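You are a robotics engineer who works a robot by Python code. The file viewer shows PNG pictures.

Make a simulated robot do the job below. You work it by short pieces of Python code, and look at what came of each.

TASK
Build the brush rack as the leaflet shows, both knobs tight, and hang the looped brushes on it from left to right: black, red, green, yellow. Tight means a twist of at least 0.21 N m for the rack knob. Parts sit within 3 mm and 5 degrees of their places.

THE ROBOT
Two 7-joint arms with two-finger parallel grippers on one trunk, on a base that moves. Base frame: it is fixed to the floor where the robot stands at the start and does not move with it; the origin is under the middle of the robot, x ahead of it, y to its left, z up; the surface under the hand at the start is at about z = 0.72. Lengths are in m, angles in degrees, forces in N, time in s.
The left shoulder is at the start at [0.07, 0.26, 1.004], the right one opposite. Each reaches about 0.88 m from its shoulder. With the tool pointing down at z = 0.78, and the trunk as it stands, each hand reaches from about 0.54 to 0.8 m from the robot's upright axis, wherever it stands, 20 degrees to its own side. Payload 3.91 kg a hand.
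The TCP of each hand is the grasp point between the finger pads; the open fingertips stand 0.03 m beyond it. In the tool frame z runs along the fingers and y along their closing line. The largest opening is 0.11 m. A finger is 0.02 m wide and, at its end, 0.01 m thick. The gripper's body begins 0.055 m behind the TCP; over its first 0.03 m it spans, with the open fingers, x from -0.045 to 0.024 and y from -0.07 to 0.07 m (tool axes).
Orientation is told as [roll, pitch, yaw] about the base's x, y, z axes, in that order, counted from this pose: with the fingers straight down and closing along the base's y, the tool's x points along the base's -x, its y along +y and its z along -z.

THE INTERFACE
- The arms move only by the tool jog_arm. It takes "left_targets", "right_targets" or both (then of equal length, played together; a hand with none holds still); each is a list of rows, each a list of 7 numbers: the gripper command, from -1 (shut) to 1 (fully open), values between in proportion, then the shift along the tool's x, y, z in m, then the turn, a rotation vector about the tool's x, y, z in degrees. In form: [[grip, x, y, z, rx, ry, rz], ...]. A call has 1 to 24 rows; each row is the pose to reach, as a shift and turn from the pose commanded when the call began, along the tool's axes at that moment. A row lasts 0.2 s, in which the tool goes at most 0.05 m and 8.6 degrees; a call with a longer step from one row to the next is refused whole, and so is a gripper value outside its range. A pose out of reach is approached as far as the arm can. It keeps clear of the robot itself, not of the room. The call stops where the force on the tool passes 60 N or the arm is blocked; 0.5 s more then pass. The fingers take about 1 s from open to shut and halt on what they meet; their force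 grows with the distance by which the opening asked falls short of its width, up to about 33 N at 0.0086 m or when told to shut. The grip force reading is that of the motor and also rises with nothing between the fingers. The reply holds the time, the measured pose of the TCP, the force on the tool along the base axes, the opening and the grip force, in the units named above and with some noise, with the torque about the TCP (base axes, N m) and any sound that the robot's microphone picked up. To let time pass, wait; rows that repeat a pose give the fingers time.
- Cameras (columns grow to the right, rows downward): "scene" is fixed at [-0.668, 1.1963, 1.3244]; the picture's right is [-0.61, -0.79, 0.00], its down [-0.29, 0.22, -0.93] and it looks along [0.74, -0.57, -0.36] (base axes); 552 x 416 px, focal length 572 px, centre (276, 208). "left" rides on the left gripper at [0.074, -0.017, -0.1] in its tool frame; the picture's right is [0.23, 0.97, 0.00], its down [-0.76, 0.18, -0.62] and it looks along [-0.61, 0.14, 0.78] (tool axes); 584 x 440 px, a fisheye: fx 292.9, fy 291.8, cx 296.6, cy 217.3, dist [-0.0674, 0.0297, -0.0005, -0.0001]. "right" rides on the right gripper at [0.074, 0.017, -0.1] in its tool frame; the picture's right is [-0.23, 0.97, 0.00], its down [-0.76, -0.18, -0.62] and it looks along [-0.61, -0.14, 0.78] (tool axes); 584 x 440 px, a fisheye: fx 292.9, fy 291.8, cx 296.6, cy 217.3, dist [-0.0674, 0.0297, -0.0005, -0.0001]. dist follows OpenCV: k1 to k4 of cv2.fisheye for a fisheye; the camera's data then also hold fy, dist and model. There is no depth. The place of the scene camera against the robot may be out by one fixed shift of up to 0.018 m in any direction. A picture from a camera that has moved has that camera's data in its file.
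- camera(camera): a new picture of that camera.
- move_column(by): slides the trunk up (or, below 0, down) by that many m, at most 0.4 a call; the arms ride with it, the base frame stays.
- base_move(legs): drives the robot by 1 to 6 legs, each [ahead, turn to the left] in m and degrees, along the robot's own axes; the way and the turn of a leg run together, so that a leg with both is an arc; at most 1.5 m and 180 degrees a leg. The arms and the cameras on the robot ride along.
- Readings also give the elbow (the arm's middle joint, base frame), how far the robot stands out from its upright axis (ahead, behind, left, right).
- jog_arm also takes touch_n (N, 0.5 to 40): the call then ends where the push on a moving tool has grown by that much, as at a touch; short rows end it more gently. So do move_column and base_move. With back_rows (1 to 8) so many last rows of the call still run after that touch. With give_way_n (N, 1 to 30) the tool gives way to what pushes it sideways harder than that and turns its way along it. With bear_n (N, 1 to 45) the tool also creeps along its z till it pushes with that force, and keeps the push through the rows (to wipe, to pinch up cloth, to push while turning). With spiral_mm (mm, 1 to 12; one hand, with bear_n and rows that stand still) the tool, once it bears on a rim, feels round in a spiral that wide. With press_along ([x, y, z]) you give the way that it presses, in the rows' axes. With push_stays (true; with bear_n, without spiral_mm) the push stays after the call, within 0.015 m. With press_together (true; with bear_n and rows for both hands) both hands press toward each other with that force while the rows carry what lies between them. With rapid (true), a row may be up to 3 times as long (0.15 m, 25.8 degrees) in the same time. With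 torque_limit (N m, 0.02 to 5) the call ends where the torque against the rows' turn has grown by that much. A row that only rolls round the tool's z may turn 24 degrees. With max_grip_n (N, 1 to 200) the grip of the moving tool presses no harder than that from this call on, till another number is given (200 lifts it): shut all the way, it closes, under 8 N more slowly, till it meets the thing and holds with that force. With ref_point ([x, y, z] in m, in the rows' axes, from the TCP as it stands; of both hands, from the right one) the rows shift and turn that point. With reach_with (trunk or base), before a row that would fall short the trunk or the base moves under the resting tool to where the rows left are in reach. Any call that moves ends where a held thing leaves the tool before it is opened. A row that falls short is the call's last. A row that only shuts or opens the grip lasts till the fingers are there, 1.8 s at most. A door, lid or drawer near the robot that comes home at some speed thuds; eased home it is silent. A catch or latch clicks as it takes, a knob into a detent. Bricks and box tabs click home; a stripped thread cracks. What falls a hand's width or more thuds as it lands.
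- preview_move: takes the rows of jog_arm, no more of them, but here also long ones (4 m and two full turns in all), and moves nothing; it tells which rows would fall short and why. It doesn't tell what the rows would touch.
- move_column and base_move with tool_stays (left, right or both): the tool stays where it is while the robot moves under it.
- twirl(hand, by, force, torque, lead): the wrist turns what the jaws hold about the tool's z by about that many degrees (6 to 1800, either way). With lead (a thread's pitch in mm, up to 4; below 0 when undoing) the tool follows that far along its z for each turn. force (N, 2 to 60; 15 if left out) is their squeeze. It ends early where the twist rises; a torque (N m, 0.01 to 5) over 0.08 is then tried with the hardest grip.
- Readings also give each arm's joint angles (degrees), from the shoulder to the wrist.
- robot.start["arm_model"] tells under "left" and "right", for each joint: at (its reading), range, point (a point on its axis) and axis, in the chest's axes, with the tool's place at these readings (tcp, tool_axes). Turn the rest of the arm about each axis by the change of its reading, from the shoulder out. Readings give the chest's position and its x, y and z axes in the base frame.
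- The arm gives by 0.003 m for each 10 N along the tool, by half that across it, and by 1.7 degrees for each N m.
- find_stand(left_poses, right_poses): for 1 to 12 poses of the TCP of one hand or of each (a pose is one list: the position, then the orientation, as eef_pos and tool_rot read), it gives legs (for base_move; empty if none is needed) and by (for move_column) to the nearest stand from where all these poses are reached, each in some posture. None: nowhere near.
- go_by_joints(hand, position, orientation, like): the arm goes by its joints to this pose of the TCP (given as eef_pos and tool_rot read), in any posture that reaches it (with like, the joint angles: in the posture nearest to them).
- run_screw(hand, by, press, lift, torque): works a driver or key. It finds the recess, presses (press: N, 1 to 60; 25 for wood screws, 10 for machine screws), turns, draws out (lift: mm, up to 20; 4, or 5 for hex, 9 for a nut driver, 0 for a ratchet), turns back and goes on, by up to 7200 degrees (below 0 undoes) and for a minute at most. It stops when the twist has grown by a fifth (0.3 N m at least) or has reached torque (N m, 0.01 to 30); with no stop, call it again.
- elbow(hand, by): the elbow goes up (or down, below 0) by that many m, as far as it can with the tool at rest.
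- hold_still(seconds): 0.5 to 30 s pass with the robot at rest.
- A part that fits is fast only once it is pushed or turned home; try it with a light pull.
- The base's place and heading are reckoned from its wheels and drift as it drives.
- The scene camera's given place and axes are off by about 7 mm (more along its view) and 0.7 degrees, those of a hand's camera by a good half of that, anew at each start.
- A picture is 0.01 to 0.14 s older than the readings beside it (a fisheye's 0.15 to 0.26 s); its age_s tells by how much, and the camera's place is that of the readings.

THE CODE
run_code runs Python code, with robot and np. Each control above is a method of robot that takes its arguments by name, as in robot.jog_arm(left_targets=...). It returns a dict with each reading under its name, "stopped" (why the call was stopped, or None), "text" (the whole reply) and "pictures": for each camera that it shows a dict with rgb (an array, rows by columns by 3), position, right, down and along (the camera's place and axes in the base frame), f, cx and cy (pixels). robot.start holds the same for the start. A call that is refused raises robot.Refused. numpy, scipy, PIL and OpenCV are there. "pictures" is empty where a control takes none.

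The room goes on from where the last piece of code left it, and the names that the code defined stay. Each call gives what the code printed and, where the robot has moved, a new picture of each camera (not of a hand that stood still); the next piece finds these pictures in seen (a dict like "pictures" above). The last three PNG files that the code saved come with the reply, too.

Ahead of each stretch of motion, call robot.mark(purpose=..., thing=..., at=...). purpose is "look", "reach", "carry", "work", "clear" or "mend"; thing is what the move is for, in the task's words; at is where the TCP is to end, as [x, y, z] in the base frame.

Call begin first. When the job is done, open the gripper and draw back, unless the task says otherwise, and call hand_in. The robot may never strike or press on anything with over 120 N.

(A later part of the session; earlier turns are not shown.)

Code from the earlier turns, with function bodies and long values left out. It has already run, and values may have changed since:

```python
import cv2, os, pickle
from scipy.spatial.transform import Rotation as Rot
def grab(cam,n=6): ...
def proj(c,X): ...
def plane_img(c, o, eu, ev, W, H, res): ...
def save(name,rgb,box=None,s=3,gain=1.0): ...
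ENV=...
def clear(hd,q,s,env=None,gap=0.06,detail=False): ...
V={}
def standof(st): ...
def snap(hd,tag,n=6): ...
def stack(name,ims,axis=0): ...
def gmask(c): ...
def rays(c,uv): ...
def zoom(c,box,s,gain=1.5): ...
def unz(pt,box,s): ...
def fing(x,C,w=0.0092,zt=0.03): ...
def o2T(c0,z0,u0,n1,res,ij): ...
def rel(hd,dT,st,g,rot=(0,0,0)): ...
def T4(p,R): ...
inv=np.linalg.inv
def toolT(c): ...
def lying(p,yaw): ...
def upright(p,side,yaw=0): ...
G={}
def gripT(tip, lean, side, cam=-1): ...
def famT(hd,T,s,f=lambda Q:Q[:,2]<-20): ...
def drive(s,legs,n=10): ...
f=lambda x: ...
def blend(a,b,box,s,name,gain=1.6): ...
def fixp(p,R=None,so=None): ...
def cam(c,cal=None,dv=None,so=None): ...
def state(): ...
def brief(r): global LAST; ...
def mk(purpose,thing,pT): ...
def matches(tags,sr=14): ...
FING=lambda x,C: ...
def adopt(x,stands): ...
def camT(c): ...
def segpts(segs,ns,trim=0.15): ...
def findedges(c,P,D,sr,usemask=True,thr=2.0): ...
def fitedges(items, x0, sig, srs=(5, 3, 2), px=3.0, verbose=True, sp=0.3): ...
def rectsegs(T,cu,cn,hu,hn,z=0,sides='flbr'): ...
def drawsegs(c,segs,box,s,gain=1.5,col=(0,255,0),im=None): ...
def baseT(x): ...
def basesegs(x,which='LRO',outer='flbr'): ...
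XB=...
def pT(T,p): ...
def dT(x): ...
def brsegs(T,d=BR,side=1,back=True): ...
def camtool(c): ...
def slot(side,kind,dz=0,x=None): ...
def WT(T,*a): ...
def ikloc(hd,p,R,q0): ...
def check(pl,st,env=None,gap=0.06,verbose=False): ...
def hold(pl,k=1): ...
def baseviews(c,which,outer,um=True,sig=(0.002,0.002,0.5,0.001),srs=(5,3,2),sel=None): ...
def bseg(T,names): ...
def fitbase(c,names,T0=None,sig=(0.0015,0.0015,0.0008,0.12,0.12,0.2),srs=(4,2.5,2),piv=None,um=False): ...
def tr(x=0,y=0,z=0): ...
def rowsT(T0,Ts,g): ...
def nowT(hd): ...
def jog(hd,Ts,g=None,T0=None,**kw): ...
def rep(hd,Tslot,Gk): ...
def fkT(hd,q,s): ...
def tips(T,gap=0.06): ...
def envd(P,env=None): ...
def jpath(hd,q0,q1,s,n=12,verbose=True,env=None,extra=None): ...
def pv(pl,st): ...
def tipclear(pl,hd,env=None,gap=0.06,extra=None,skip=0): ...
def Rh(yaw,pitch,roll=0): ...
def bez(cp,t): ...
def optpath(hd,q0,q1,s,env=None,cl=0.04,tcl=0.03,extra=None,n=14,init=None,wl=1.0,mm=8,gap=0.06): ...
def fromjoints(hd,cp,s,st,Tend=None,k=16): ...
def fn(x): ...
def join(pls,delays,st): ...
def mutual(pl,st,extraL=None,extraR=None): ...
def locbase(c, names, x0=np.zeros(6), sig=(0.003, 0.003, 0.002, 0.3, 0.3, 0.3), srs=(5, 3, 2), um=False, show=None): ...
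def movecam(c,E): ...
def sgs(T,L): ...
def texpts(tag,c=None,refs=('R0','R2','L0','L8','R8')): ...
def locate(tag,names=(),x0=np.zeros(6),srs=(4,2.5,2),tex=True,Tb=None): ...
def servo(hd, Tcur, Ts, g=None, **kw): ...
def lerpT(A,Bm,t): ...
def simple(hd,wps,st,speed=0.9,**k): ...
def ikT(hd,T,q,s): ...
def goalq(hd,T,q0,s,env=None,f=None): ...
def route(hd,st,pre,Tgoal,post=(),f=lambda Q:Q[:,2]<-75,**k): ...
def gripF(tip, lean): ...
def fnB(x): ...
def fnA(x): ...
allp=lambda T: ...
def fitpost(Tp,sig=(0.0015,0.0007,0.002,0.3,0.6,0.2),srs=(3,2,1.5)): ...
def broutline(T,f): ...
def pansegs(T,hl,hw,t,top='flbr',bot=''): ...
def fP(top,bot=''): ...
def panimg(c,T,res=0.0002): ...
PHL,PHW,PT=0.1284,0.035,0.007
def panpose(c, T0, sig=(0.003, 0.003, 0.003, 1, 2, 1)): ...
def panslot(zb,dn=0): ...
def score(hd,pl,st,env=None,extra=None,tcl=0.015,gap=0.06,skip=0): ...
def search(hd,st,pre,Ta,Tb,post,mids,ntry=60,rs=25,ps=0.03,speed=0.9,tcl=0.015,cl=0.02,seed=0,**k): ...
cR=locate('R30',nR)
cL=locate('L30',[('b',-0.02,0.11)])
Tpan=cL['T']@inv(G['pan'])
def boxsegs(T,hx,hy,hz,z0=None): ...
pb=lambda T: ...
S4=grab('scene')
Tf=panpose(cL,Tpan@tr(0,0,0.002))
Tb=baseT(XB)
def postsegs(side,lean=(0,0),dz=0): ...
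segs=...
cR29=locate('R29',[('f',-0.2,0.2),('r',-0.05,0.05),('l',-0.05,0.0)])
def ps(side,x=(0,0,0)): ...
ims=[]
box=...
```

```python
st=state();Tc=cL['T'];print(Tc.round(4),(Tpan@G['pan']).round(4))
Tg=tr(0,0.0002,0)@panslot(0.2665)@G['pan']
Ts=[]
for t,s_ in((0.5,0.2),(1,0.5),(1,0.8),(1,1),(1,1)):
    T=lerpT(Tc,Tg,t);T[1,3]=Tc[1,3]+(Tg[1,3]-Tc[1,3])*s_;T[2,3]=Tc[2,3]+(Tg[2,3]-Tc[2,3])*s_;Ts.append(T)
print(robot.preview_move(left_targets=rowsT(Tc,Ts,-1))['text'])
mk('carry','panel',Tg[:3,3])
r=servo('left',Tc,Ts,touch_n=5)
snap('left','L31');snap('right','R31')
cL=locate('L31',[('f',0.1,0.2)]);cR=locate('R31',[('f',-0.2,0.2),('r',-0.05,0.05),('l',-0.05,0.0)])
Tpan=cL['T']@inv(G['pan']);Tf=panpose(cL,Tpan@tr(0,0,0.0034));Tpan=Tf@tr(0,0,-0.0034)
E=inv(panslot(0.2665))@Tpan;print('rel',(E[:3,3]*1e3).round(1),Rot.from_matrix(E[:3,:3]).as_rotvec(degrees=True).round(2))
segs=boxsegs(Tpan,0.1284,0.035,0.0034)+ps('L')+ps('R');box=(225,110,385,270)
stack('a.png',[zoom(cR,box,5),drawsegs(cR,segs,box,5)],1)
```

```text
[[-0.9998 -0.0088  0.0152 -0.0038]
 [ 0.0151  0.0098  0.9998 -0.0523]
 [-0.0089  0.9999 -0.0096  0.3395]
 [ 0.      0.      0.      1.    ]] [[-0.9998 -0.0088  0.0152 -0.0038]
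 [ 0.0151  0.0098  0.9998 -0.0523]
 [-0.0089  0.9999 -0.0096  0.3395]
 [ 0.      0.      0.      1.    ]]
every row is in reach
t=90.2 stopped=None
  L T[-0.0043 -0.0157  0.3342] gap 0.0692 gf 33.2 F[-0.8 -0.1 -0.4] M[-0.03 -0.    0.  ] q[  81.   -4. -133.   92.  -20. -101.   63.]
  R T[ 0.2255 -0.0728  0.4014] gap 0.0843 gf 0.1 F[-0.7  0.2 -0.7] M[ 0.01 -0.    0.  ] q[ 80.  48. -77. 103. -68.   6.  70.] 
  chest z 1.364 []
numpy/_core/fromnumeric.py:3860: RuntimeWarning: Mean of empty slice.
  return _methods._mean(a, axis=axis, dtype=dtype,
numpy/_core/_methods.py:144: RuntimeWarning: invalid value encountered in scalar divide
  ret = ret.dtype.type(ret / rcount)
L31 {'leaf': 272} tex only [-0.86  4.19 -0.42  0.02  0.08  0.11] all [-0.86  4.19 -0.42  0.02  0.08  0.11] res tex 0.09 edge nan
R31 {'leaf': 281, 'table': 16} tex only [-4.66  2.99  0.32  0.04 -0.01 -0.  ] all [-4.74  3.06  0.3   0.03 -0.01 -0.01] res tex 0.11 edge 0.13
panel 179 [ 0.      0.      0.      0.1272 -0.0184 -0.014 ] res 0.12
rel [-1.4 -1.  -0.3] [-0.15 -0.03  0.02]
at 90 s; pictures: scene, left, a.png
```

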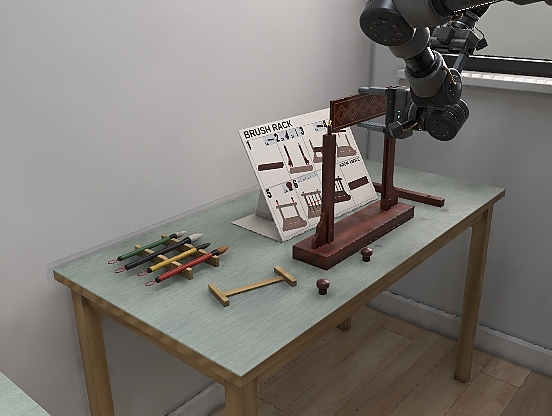

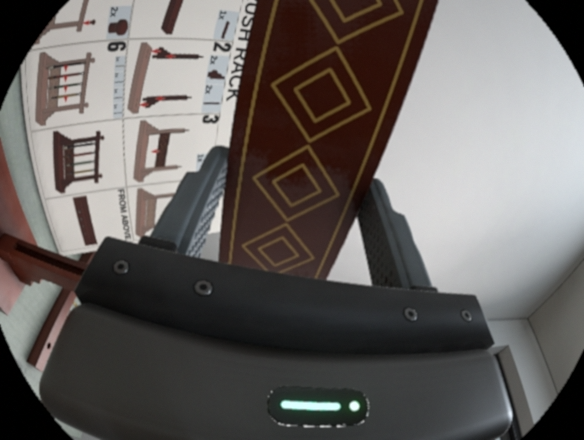

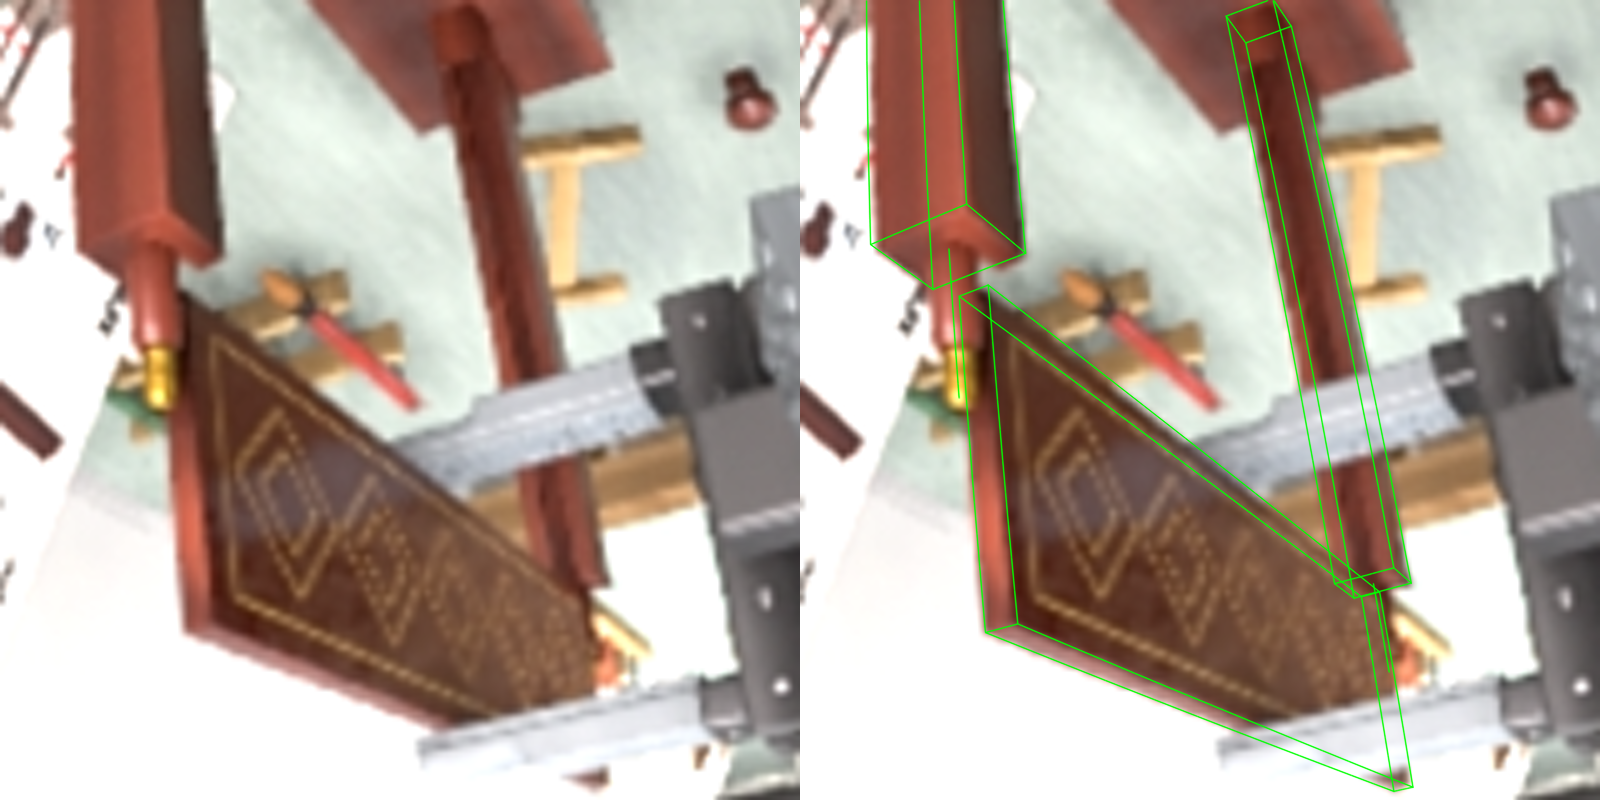

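```python
def panE(x):
    T=dT([0,0,0,0,0,0])@Tpan@dT(x[:6]);h=x[6];a,b=0.1284,0.035
    return sgs(T,[((a,-0.005,-h),(a,b,-h)),((a,-b+0.008,h),(a,b,h)),((a-0.01,-b,h),(0.03,-b,h)),((-0.03,-b,h),(-0.09,-b,h)),((a,b,-h),(0.02,b,-h)),((-a,-0.02,h),(-a,0.005,h)),((a,b,-h),(a,b,h))])
x=fitedges([(cR,panE,False)],[0,0,0,0,0,0,0.0034],[0.001,0.001,0.001,0.3,0.3,0.3,0.0005],srs=(2.5,2,1.5))
def pR(x):
    T=postsegs('R',(x[0],x[1]),x[2]);h=x[3]
    return sgs(T,[((h,h,0.12),(h,h,0.255)),((-h,-h,0.12),(-h,-h,0.255)),((h,-h,0.12),(h,-h,0.255)),((h,h,0.26),(0,h,0.26)),((-h,-h,0.26),(-h,-0.005,0.26)),((h,-h,0.26),(-h,-h,0.26)),((h,-h,0.26),(h,h,0.26))])
def pL(x):
    T=postsegs('L',(x[0],x[1]),x[2]);h=x[3]
    return sgs(T,[((h,h,0.06),(h,h,0.16)),((h,h,0.21),(h,h,0.235)),((-h,-h,0.08),(-h,-h,0.16)),((-h,-h,0.21),(-h,-h,0.258))])
xR=fitedges([(cR,pR,False)],[0,0,0.001,0.0108],[0.5,0.5,0.0005,0.0005],srs=(2.5,2,1.5))
xL=fitedges([(cR,pL,False)],[0,0,0.001,0.0108],[0.5,0.3,0.0005,0.0005],srs=(2.5,2,1.5))
Tp2=Tpan@dT(x[:6]);Tb=baseT(XB)
for s,xx in(('L',xL),('R',xR)):
    print(s,'post top',(pT(inv(Tb),pT(postsegs(s,xx[:2],xx[2]),(0,0,0.26)))*1e3).round(1),'panel corner',(pT(inv(Tb),pT(Tp2,(0.1284*(1 if s=='R' else -1),-0.035,0)))*1e3).round(1),(pT(inv(Tb),pT(Tpan,(0.1284*(1 if s=='R' else -1),-0.035,0)))*1e3).round(1))
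S5=grab('scene',12);save('b.png',S5['rgb'],(310,75,410,175),9,1.8)
stack('a.png',[drawsegs(cR,panE(x)+pR(xR)+pL(xL),box,6)])
```

```text
x [-0.0002  0.0001 -0.0004  0.3048  0.1803  0.0001  0.0031] 
+- [0.0008 0.0004 0.0004 0.2304 0.1057 0.1414 0.0001] [(62, 0.16)]
x [ 0.002  -0.2853  0.001   0.0106] 
+- [0.0898 0.1469 0.0005 0.0001] [(72, 0.11)]
x [0.0825 0.0048 0.001  0.0106] 
+- [0.0889 0.2959 0.0005 0.0001] [(33, 0.14)]
L post top [-135.6   -0.4  261. ] panel corner [-130.     0.4  265.6] [-129.8    0.3  265.5]
R post top [134.4  -0.  261. ] panel corner [126.8   1.1 265.7] [127.    0.1 265.6]
at 90 s; pictures: b.png, a.png
```

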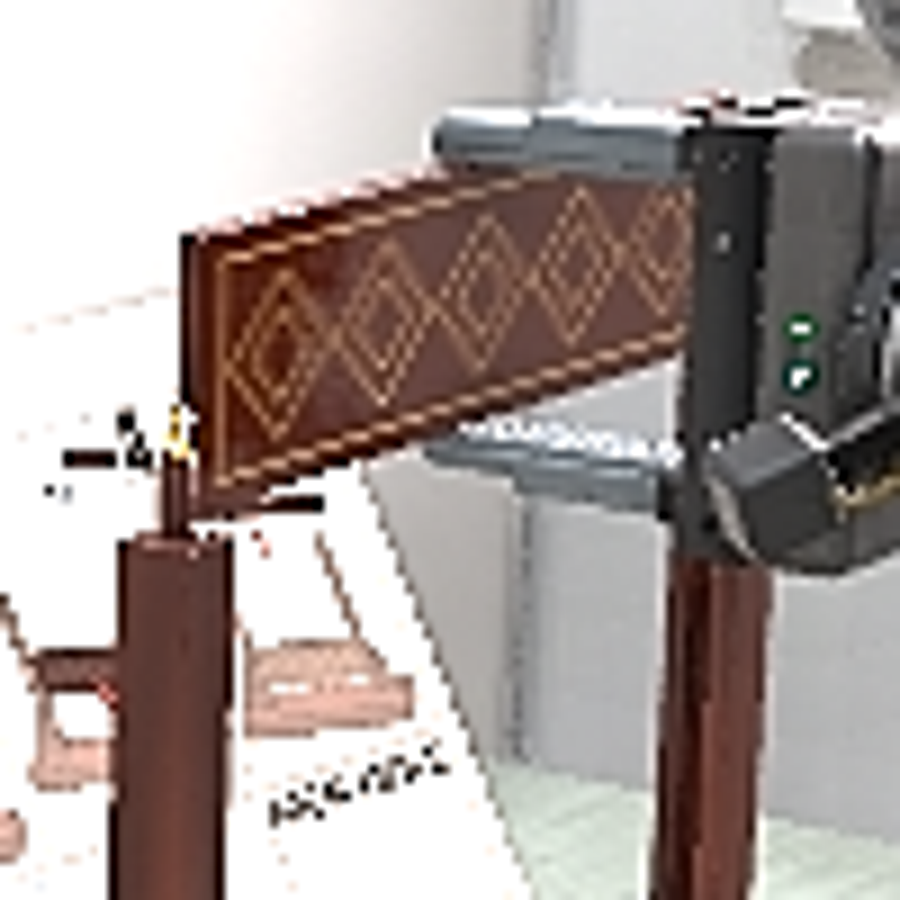

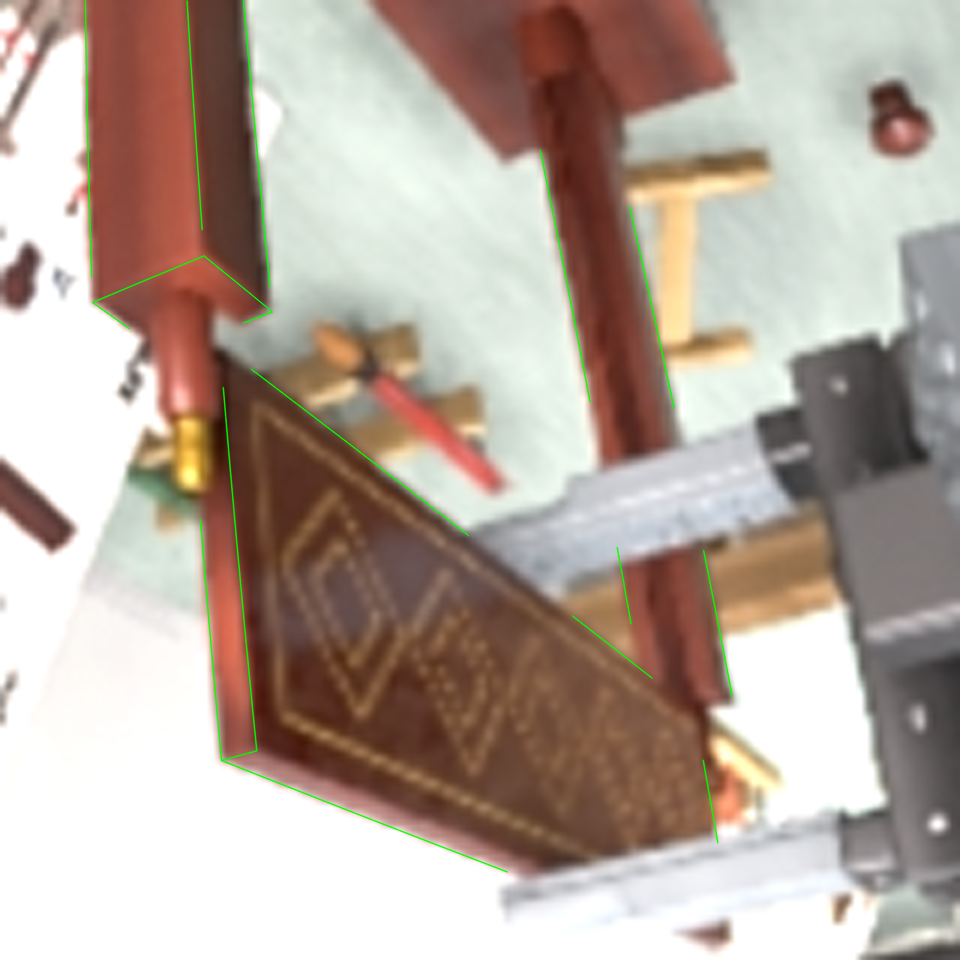

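```python
Tc=cL['T'];T1=tr(0.0009,-0.0008,0)@Tc
Ts=[tr(0,0,-d)@T1 for d in(0.001,0.002,0.0035,0.005,0.0065,0.008,0.010,0.013,0.017,0.021,0.025,0.025)]
print(robot.preview_move(left_targets=rowsT(Tc,Ts,-1))['text'])
mk('carry','panel',(panslot(0.031)@G['pan'])[:3,3])
r=servo('left',Tc,Ts,touch_n=5)
snap('left','L32');snap('right','R32')
cL=locate('L32');cR=locate('R32',[('f',-0.2,0.2),('r',-0.05,0.05),('l',-0.05,0.0)])
Tpan=cL['T']@inv(G['pan']);Tf=panpose(cL,Tpan@tr(0,0,0.0034));Tpan=Tf@tr(0,0,-0.0034)
E=inv(panslot(0.2405))@Tpan;print('rel',(E[:3,3]*1e3).round(1),Rot.from_matrix(E[:3,:3]).as_rotvec(degrees=True).round(2))
segs=boxsegs(Tpan,0.1284,0.035,0.0034)+ps('L')+ps('R');box=(225,110,385,270)
stack('a.png',[zoom(cR,box,5),drawsegs(cR,segs,box,5)],1)
```

```text
every row is in reach
t=92.8 stopped=None
  L T[-0.0005 -0.0176  0.3095] gap 0.0692 gf 32.7 F[ 0.3  0.1 -0.9] M[-0.02  0.02 -0.03] q[  78.   -6. -136.   88.  -20. -100.   65.]
  R T[ 0.2255 -0.0728  0.4014] gap 0.0843 gf 0.0 F[-0.1  0.3  0. ] M[-0.01  0.01 -0.01] q[ 80.  48. -77. 103. -68.   6.  70.] 
  chest z 1.364 []
L32 {'leaf': 248} tex only [-0.01  2.58 -2.26 -0.2   0.16  0.05] all [-0.01  2.58 -2.26 -0.2   0.16  0.05] res tex 0.10 edge -1.00
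R32 {'leaf': 282, 'table': 17} tex only [-4.71  2.69  0.28  0.07 -0.01 -0.02] all [-4.85  3.03  0.42  0.02 -0.01 -0.03] res tex 0.12 edge 0.15
panel 179 [-0.     -0.      0.0001  0.1197  0.059  -0.0076] res 0.12
rel [0.9 3.4 1.3] [-0.04  0.12 -0.01]
at 93 s; pictures: scene, left, a.png
```

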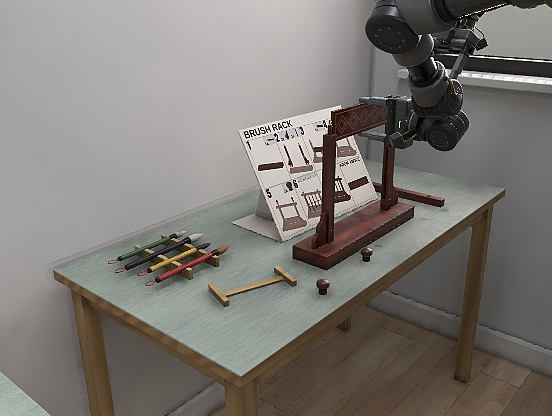

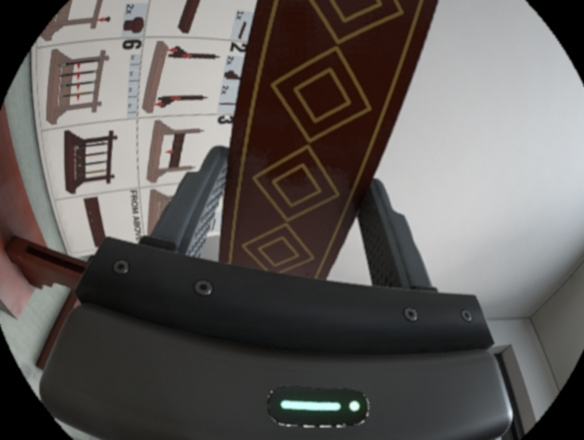

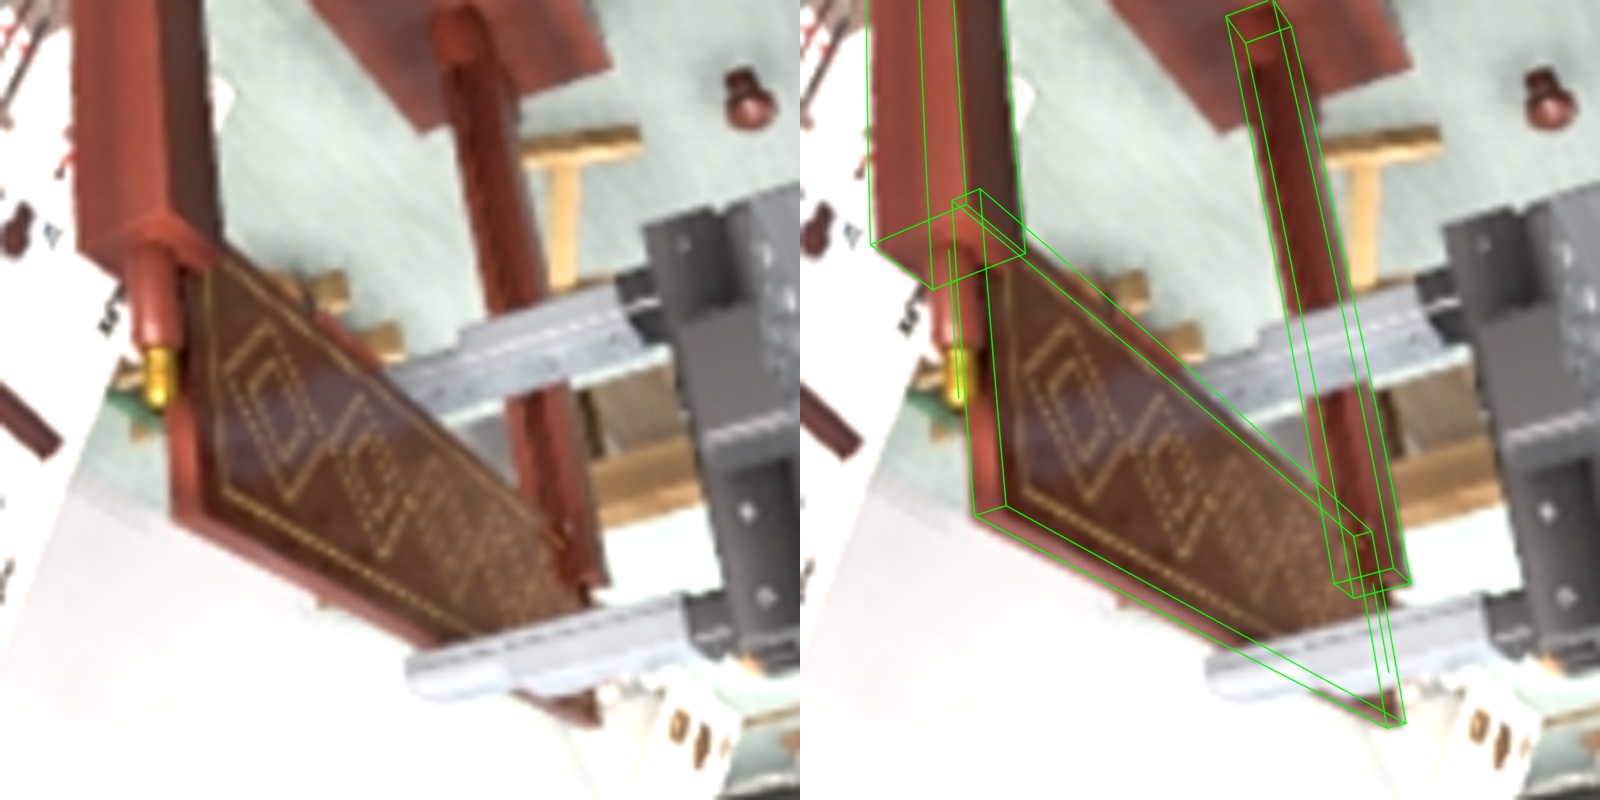

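```python
st=state();s=standof(st);print(s)
for dz in(0,-0.1,-0.213,-0.22):
    s2=(*s[:3],s[3]+dz)
    for hd in('left','right'):
        d=clear(hd,st[hd]['q'],s2,gap=0.085,detail=True);T=fkT(hd,st[hd]['q'],s2)
        print(dz,hd,[(k,round(v[0],3),v[1]) for k,v in sorted(d.items(),key=lambda a:a[1][0])[:3]],envd(tips(T,0.085)))
```

```text
(np.float64(-0.0004416696079887743), np.float64(-0.6150368316208219), np.float64(-0.6148558444213332), np.float64(1.3642000000000003))
0 left [('postR', np.float64(0.1), 19), ('postL', np.float64(0.101), 10), ('chest', np.float64(0.182), 2)] (np.float64(0.11159035260942547), 'postR')
0 right [('rwall', np.float64(0.135), 3), ('postR', np.float64(0.153), 27), ('chest', np.float64(0.285), 2)] (np.float64(0.09098920746461542), 'postR')
-0.1 left [('postR', np.float64(0.1), 23), ('postL', np.float64(0.101), 10), ('base', np.float64(0.115), 27)] (np.float64(0.11159035260942547), 'postR')
-0.1 right [('postR', np.float64(0.101), 11), ('rwall', np.float64(0.135), 3), ('brR', np.float64(0.227), 27)] (np.float64(0.07422964545938529), 'postR')
-0.213 left [('base', np.float64(0.007), 27), ('knob2', np.float64(0.032), 10), ('table', np.float64(0.035), 27)] (np.float64(0.01611798972288947), 'base')
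-0.213 right [('postR', np.float64(0.091), 11), ('brR', np.float64(0.126), 27), ('rwall', np.float64(0.135), 3)] (np.float64(0.06280631661995018), 'brR')
-0.22 left [('base', np.float64(0.003), 27), ('knob2', np.float64(0.026), 10), ('table', np.float64(0.028), 27)] (np.float64(0.009117989722889578), 'base')
-0.22 right [('postR', np.float64(0.091), 11), ('brR', np.float64(0.12), 27), ('rwall', np.float64(0.135), 3)] (np.float64(0.05694678175981913), 'brR')
at 93 s; pictures: none, as the robot has not moved
```

```python
mk('carry','panel',(panslot(0.031)@G['pan'])[:3,3])
r=robot.move_column(by=-0.207,touch_n=7);brief(r)
snap('left','L33');snap('right','R33')
cL=locate('L33',[('f',0.05,0.2)]);cR=locate('R33',[('f',-0.2,0.2)])
Tpan=cL['T']@inv(G['pan']);Tf=panpose(cL,Tpan@tr(0,0,0.0034));Tpan=Tf@tr(0,0,-0.0034)
E=inv(panslot(0.031))@Tpan;print('rel',(E[:3,3]*1e3).round(1),Rot.from_matrix(E[:3,:3]).as_rotvec(degrees=True).round(2))
segs=boxsegs(Tpan,0.1284,0.035,0.0034)+ps('L')+ps('R');box=(170,60,420,290)
stack('a.png',[zoom(cR,box,3),drawsegs(cR,segs,box,3)],1)
```

```text
t=106.1 stopped=None
  L T[-0.0025 -0.0173  0.1028] gap 0.0692 gf 33.0 F[-0.1 -0.4 -1.8] M[-0.03 -0.01 -0.05] q[  78.   -6. -136.   88.  -19. -100.   65.]
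  R T[ 0.2259 -0.0741  0.194 ] gap 0.0843 gf 0.1 F[-0.7  0.6 -0.2] M[-0.02  0.01  0.01] q[ 80.  48. -77. 103. -68.   6.  69.] 
  chest z 1.158 []
L33 {'leaf': 3} tex only [0. 0. 0. 0. 0. 0.] all [ 0.96  1.29 -0.29  0.01  0.12 -0.08] res tex 0.31 edge 0.37
R33 {'leaf': 114, 'table': 19} tex only [-4.97  3.59  0.49 -0.16 -0.03 -0.22] all [-4.89  3.67  0.57 -0.18 -0.02 -0.2 ] res tex 0.10 edge 0.10
panel 173 [-0.0001 -0.      0.0001 -0.1927  0.2549  0.0069] res 0.11
rel [1.  3.5 0.1] [-0.46  0.42  0.09]
at 106 s; pictures: scene, right, left, a.png
```

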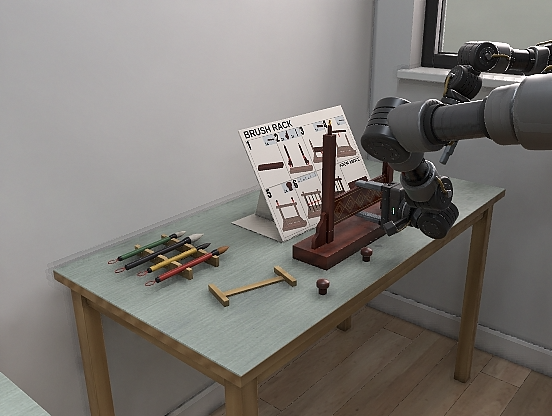

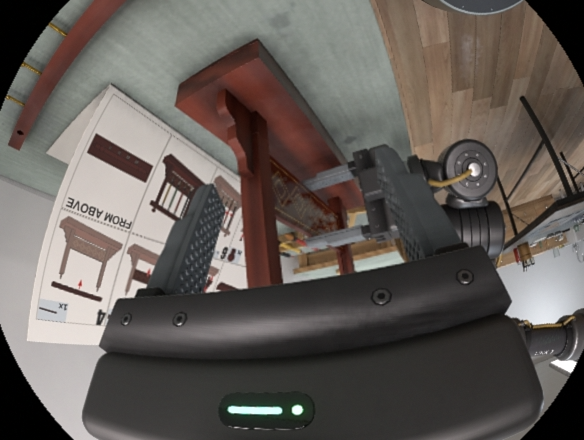

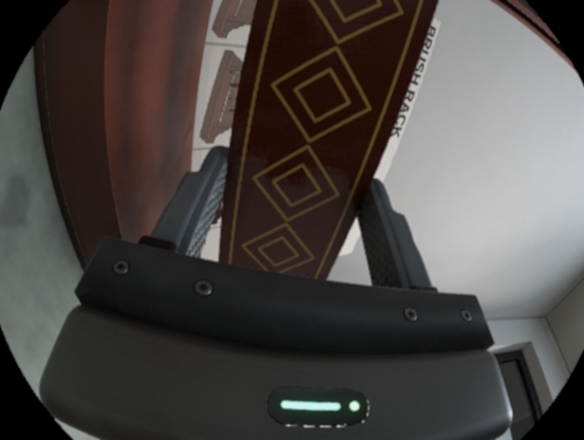

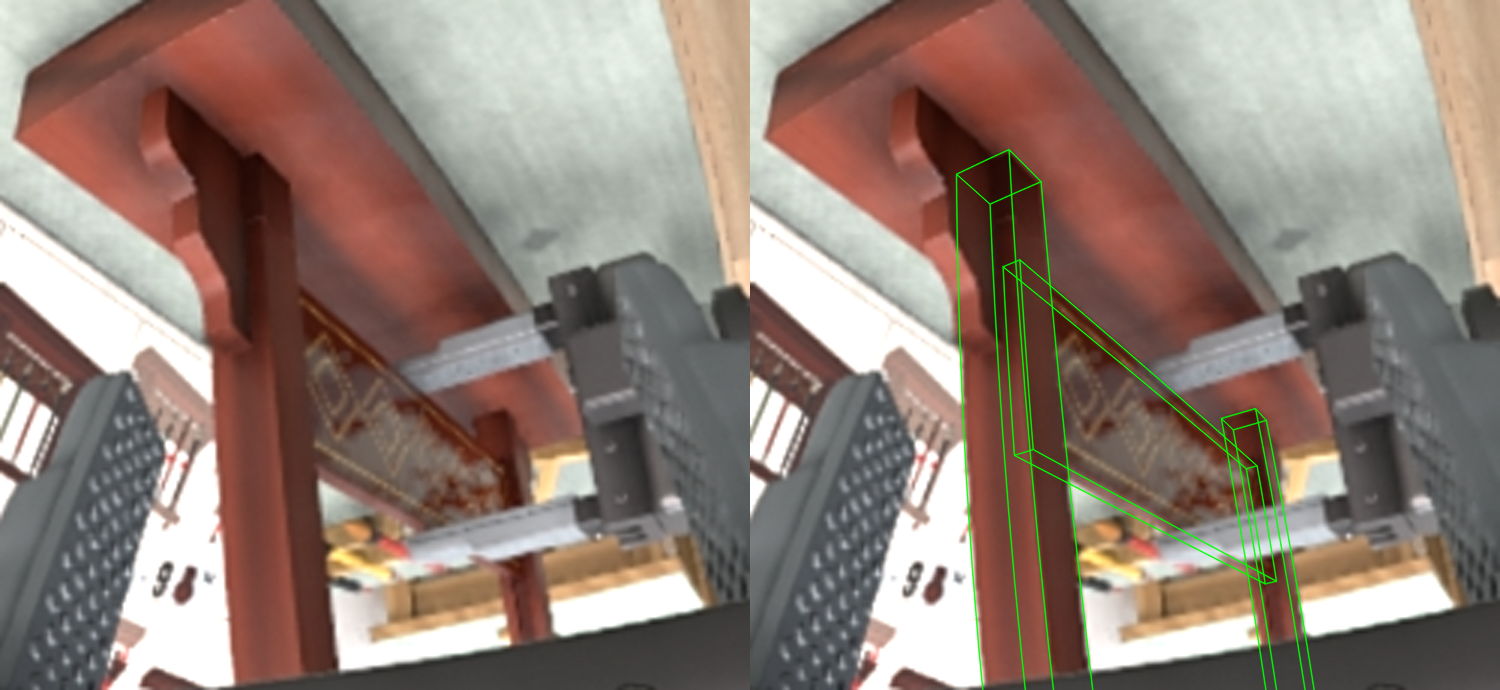

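```python
Tc=cL['T']
Ts=[tr(0,0,-d)@Tc for d in np.arange(1,10)*0.00125]
print(robot.preview_move(left_targets=rowsT(Tc,Ts,-1))['text'])
r=servo('left',Tc,Ts,touch_n=5)
snap('left','L34');snap('right','R34')
cR=locate('R34',[('f',-0.2,0.2)]);cL=locate('L34',[('f',0.05,0.2)])
Tpan=cL['T']@inv(G['pan']);Tf=panpose(cL,Tpan@tr(0,0,0.0034));Tpan=Tf@tr(0,0,-0.0034)
E=inv(panslot(0.031))@Tpan;print('rel',(E[:3,3]*1e3).round(1),Rot.from_matrix(E[:3,:3]).as_rotvec(degrees=True).round(2))
segs=boxsegs(panslot(0.031),0.1284,0.035,0.0034);box=(250,140,370,270)
stack('a.png',[zoom(cR,box,6,2),drawsegs(cR,segs,box,6,2)],1)
```

```text
every row is in reach
t=107.6 stopped=stopped in row 5 (left hand): the force on the tool changed by as much as was asked; the commanded pose now lies on the row's line, as far along as the tool got
  L T[-0.0026 -0.0167  0.0992] gap 0.0692 gf 33.0 F[ 0.2  0.1 -0.2] M[0.   0.02 0.04] q[  78.   -6. -137.   87.  -19. -100.   66.]
  R T[ 0.2259 -0.0745  0.1941] gap 0.0843 gf 0.1 F[ 0.  -0.3  0.2] M[-0.02 -0.03 -0.03] q[ 80.  48. -77. 103. -68.   6.  69.] 
  chest z 1.158 []
R34 {'leaf': 116, 'table': 19} tex only [-4.91  3.43  0.57 -0.15 -0.01 -0.21] all [-4.64  3.63  0.83 -0.2  -0.   -0.16] res tex 0.11 edge 0.12
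L34 {'leaf': 4} tex only [0. 0. 0. 0. 0. 0.] all [-0.29 -1.17 -0.69 -0.01  0.1   0.  ] res tex 0.06 edge 0.04
panel 177 [-0.      0.      0.     -0.0385  0.0541  0.0001] res 0.12
rel [ 0.8  1.6 -3.5] [-0.23  0.13 -0.09]
at 108 s; pictures: scene, left, a.png
```

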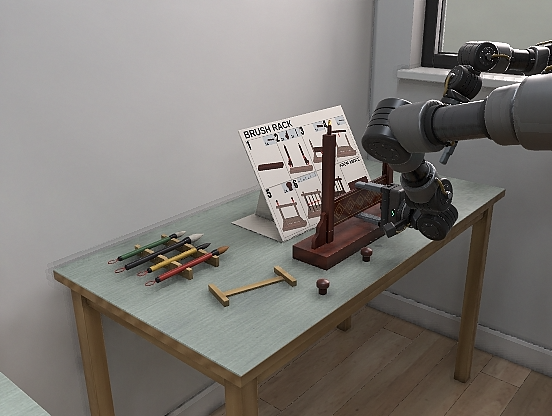

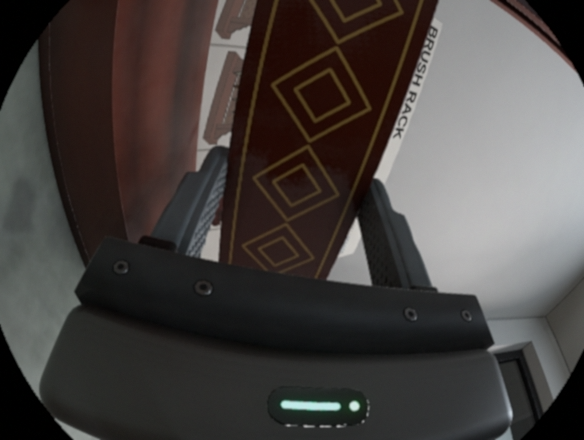

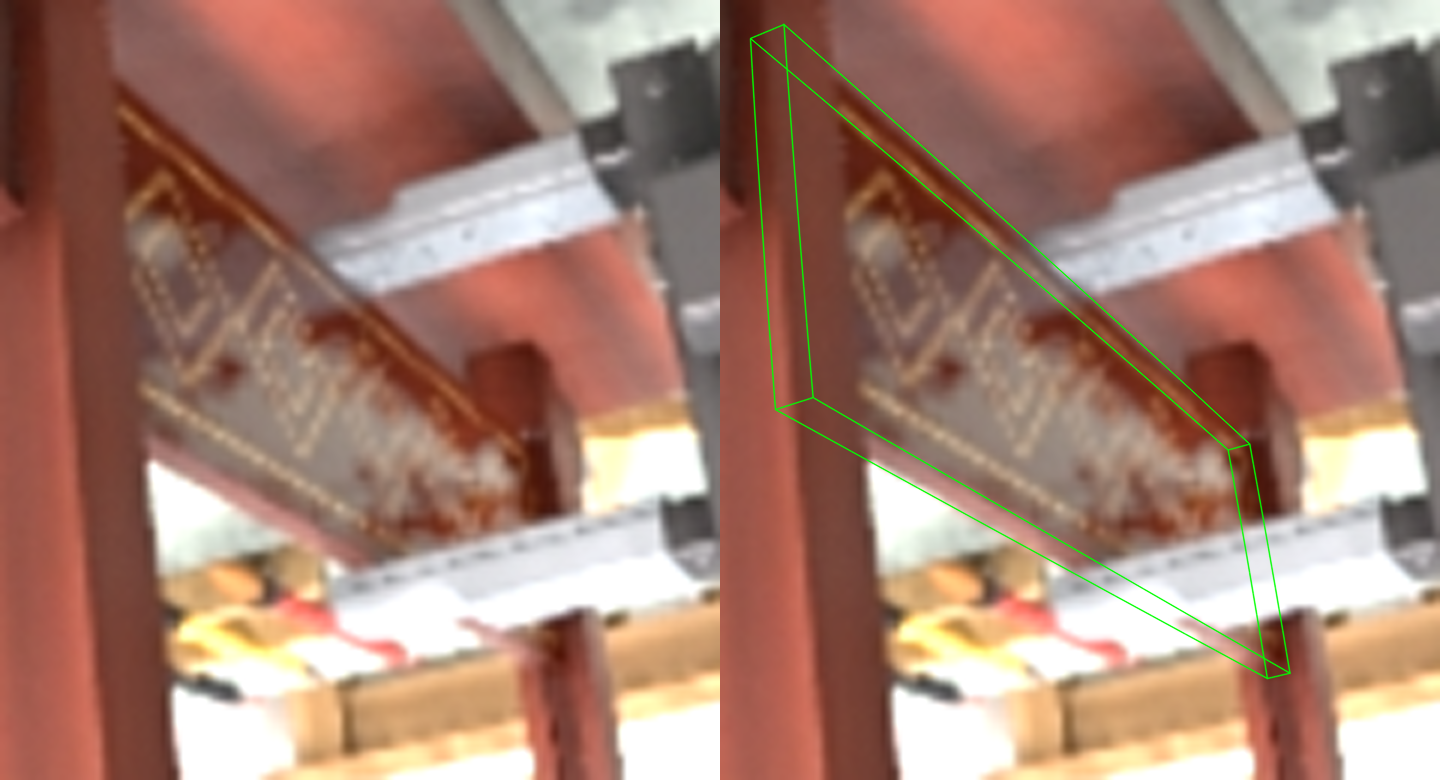

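```python
ENV['panel']=(panslot(0.031)[:3,3],(0.128,0.0035,0.035),baseT(XB)[:3,:3])
good=[]
for t in V:
    c=camT(t);pts=np.array([(0.33,n,0.02) for n in(-0.06,0.1,0.27)]);uv=proj(c,pts);d=pts-c['position']
    m=gmask(V[t]);ok=[(0<=u<584 and 0<=v<440 and m[int(v),int(u)]>0 and dd@c['along']>0) for (u,v),dd in zip(uv,d)]
    if sum(ok)>=2:good.append(t);print(t,ok,c['position'].round(3),np.linalg.norm(d[1]).round(2))
save('a.png',V['R34']['rgb'],(0,0,200,170),6,1.5)
```

```text
R0 [np.True_, np.True_, np.True_] [ 0.187 -0.09   0.459] 0.5
L1 [np.False_, np.True_, np.True_] [-0.2    0.119  0.487] 0.71
R1 [np.True_, np.True_, np.True_] [ 0.187 -0.088  0.578] 0.61
R2 [np.True_, np.True_, np.True_] [ 0.164 -0.005  0.578] 0.59
R3 [np.True_, np.True_, np.True_] [0.261 0.376 0.193] 0.33
R4 [np.False_, np.True_, np.True_] [0.258 0.377 0.132] 0.31
R5 [np.False_, np.True_, np.True_] [0.258 0.377 0.132] 0.31
R6 [np.False_, np.True_, np.True_] [0.257 0.376 0.131] 0.31
R7 [np.True_, np.True_, np.True_] [0.285 0.28  0.458] 0.48
R8 [np.False_, np.True_, np.True_] [ 0.072 -0.083  0.458] 0.54
L9 [np.False_, np.True_, np.True_] [-0.189 -0.086  0.194] 0.58
L12 [np.True_, np.True_, np.True_] [-0.191 -0.123  0.215] 0.6
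L13 [np.True_, np.True_, np.True_] [-0.126 -0.072  0.34 ] 0.58
L14 [np.True_, np.True_, np.True_] [-0.075 -0.076  0.315] 0.53
L15 [np.False_, np.True_, np.True_] [ 0.116 -0.079  0.239] 0.35
L16 [np.False_, np.True_, np.True_] [ 0.113 -0.075  0.225] 0.35
L17 [np.False_, np.True_, np.True_] [ 0.114 -0.075  0.195] 0.33
R19 [np.True_, np.True_, np.False_] [ 0.112 -0.094  0.086] 0.3
R28 [np.False_, np.True_, np.True_] [ 0.334 -0.121  0.208] 0.29
R33 [np.False_, np.True_, np.True_] [ 0.334 -0.121  0.24 ] 0.31
R34 [np.False_, np.True_, np.True_] [ 0.333 -0.121  0.24 ] 0.31
at 108 s; pictures: a.png
```

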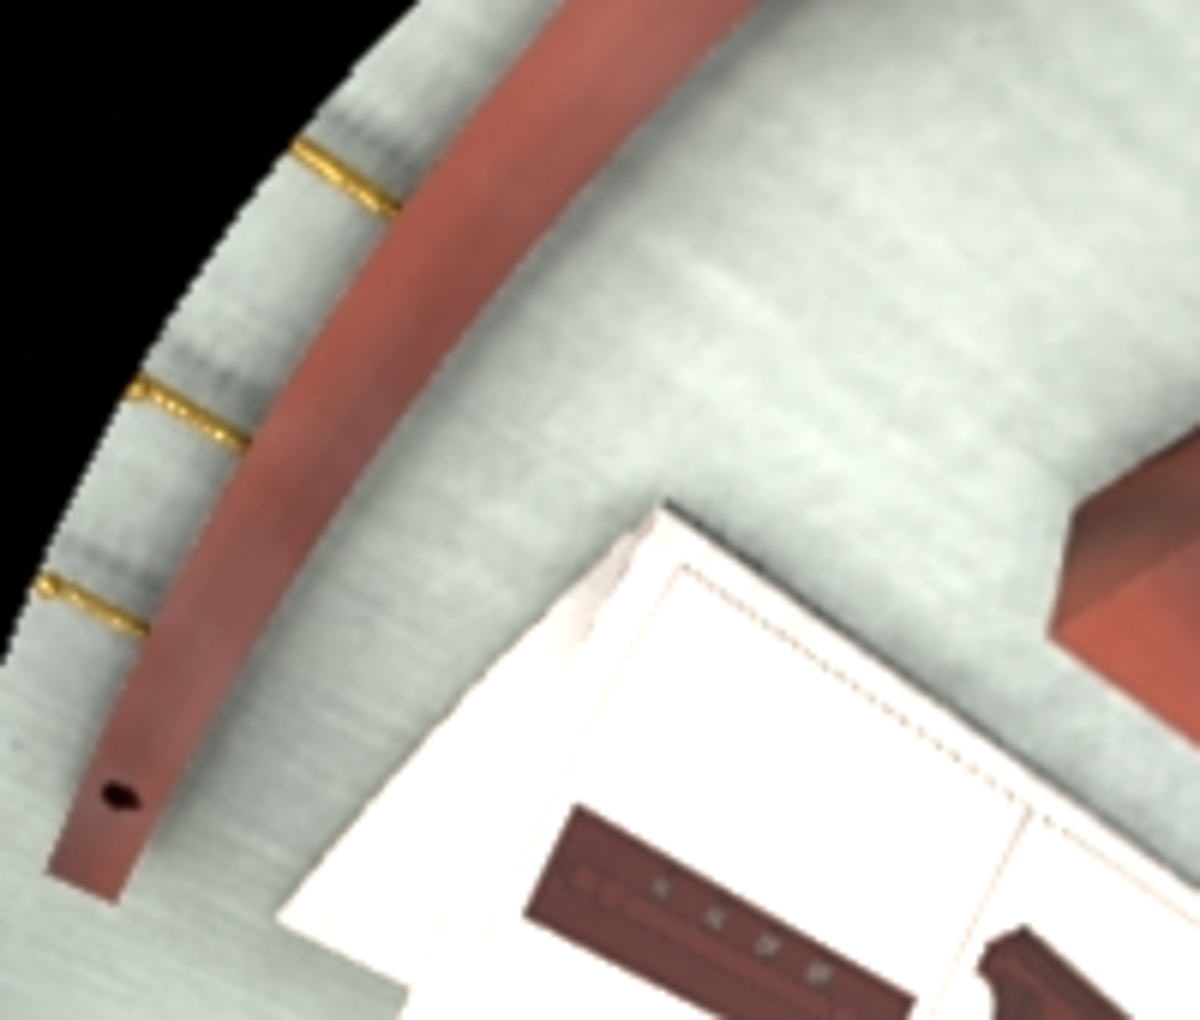

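```python
CR={}
for t in('R0','R2','R3','R7','R28','R34','L15','R19'):
    try:CR[t]=locate(t)
    except Exception as e:print(t,e);CR[t]=camT(t)
def orthoC(c,z,u0,u1,n0,n1,res=0.0005,grid=0.02,gain=1.3):
    W=int(round((u1-u0)/res));H=int(round((n1-n0)/res))
    im=np.clip(plane_img(c,(u0,n1,z),(1,0,0),(0,-1,0),W,H,res)*gain,0,255).astype(np.uint8).copy()
    if grid:
        ov=im.copy()
        for x in np.arange(np.ceil(n0/grid)*grid,n1,grid):
            j=int(round((n1-x)/res)); cv2.line(ov,(0,j),(W,j),(0,255,255),1)
            for a in(im,ov):cv2.putText(a,'%.2f'%x,(2,j-2),0,0.35,(0,0,255),1)
        for y in np.arange(np.ceil(u0/grid)*grid,u1,grid):
            i=int(round((y-u0)/res)); cv2.line(ov,(i,0),(i,H),(0,255,255),1)
            for a in(im,ov):cv2.putText(a,'%.2f'%y,(i+2,12),0,0.35,(0,0,255),1)
        im=cv2.addWeighted(im,0.8,ov,0.2,0)
    return im
stack('a.png',[orthoC(CR[t],0.02,0.29,0.39,-0.09,0.30,0.0004) for t in('R0','R2','R3','R7','R28','R34')],1)
```

```text
R0 Residuals are not finite in the initial point.
R2 Residuals are not finite in the initial point.
R3 {'table': 46} tex only [ 2.67 -2.25 -3.54 -0.28  0.18 -0.08] all [ 2.67 -2.25 -3.54 -0.28  0.18 -0.08] res tex 0.08 edge -1.00
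R7 {'table': 280} tex only [ 0.07  0.37 -1.29 -0.11 -0.   -0.05] all [ 0.07  0.37 -1.29 -0.11 -0.   -0.05] res tex 0.08 edge -1.00
R28 {'leaf': 76, 'table': 28} tex only [-4.18  3.08  2.06 -0.2  -0.   -0.13] all [-4.18  3.08  2.06 -0.2  -0.   -0.13] res tex 0.12 edge -1.00
R34 {'leaf': 116, 'table': 19} tex only [-4.91  3.43  0.57 -0.15 -0.01 -0.21] all [-4.91  3.43  0.57 -0.15 -0.01 -0.21] res tex 0.11 edge -1.00
L15 {'leaf': 195, 'table': 78} tex only [-3.11  0.72 -3.05 -0.17  0.1   0.01] all [-3.11  0.72 -3.05 -0.17  0.1   0.01] res tex 0.11 edge -1.00
R19 {'table': 5} tex only [0. 0. 0. 0. 0. 0.] all [0. 0. 0. 0. 0. 0.] res tex 2.06 edge -1.00
at 108 s; pictures: a.png
```

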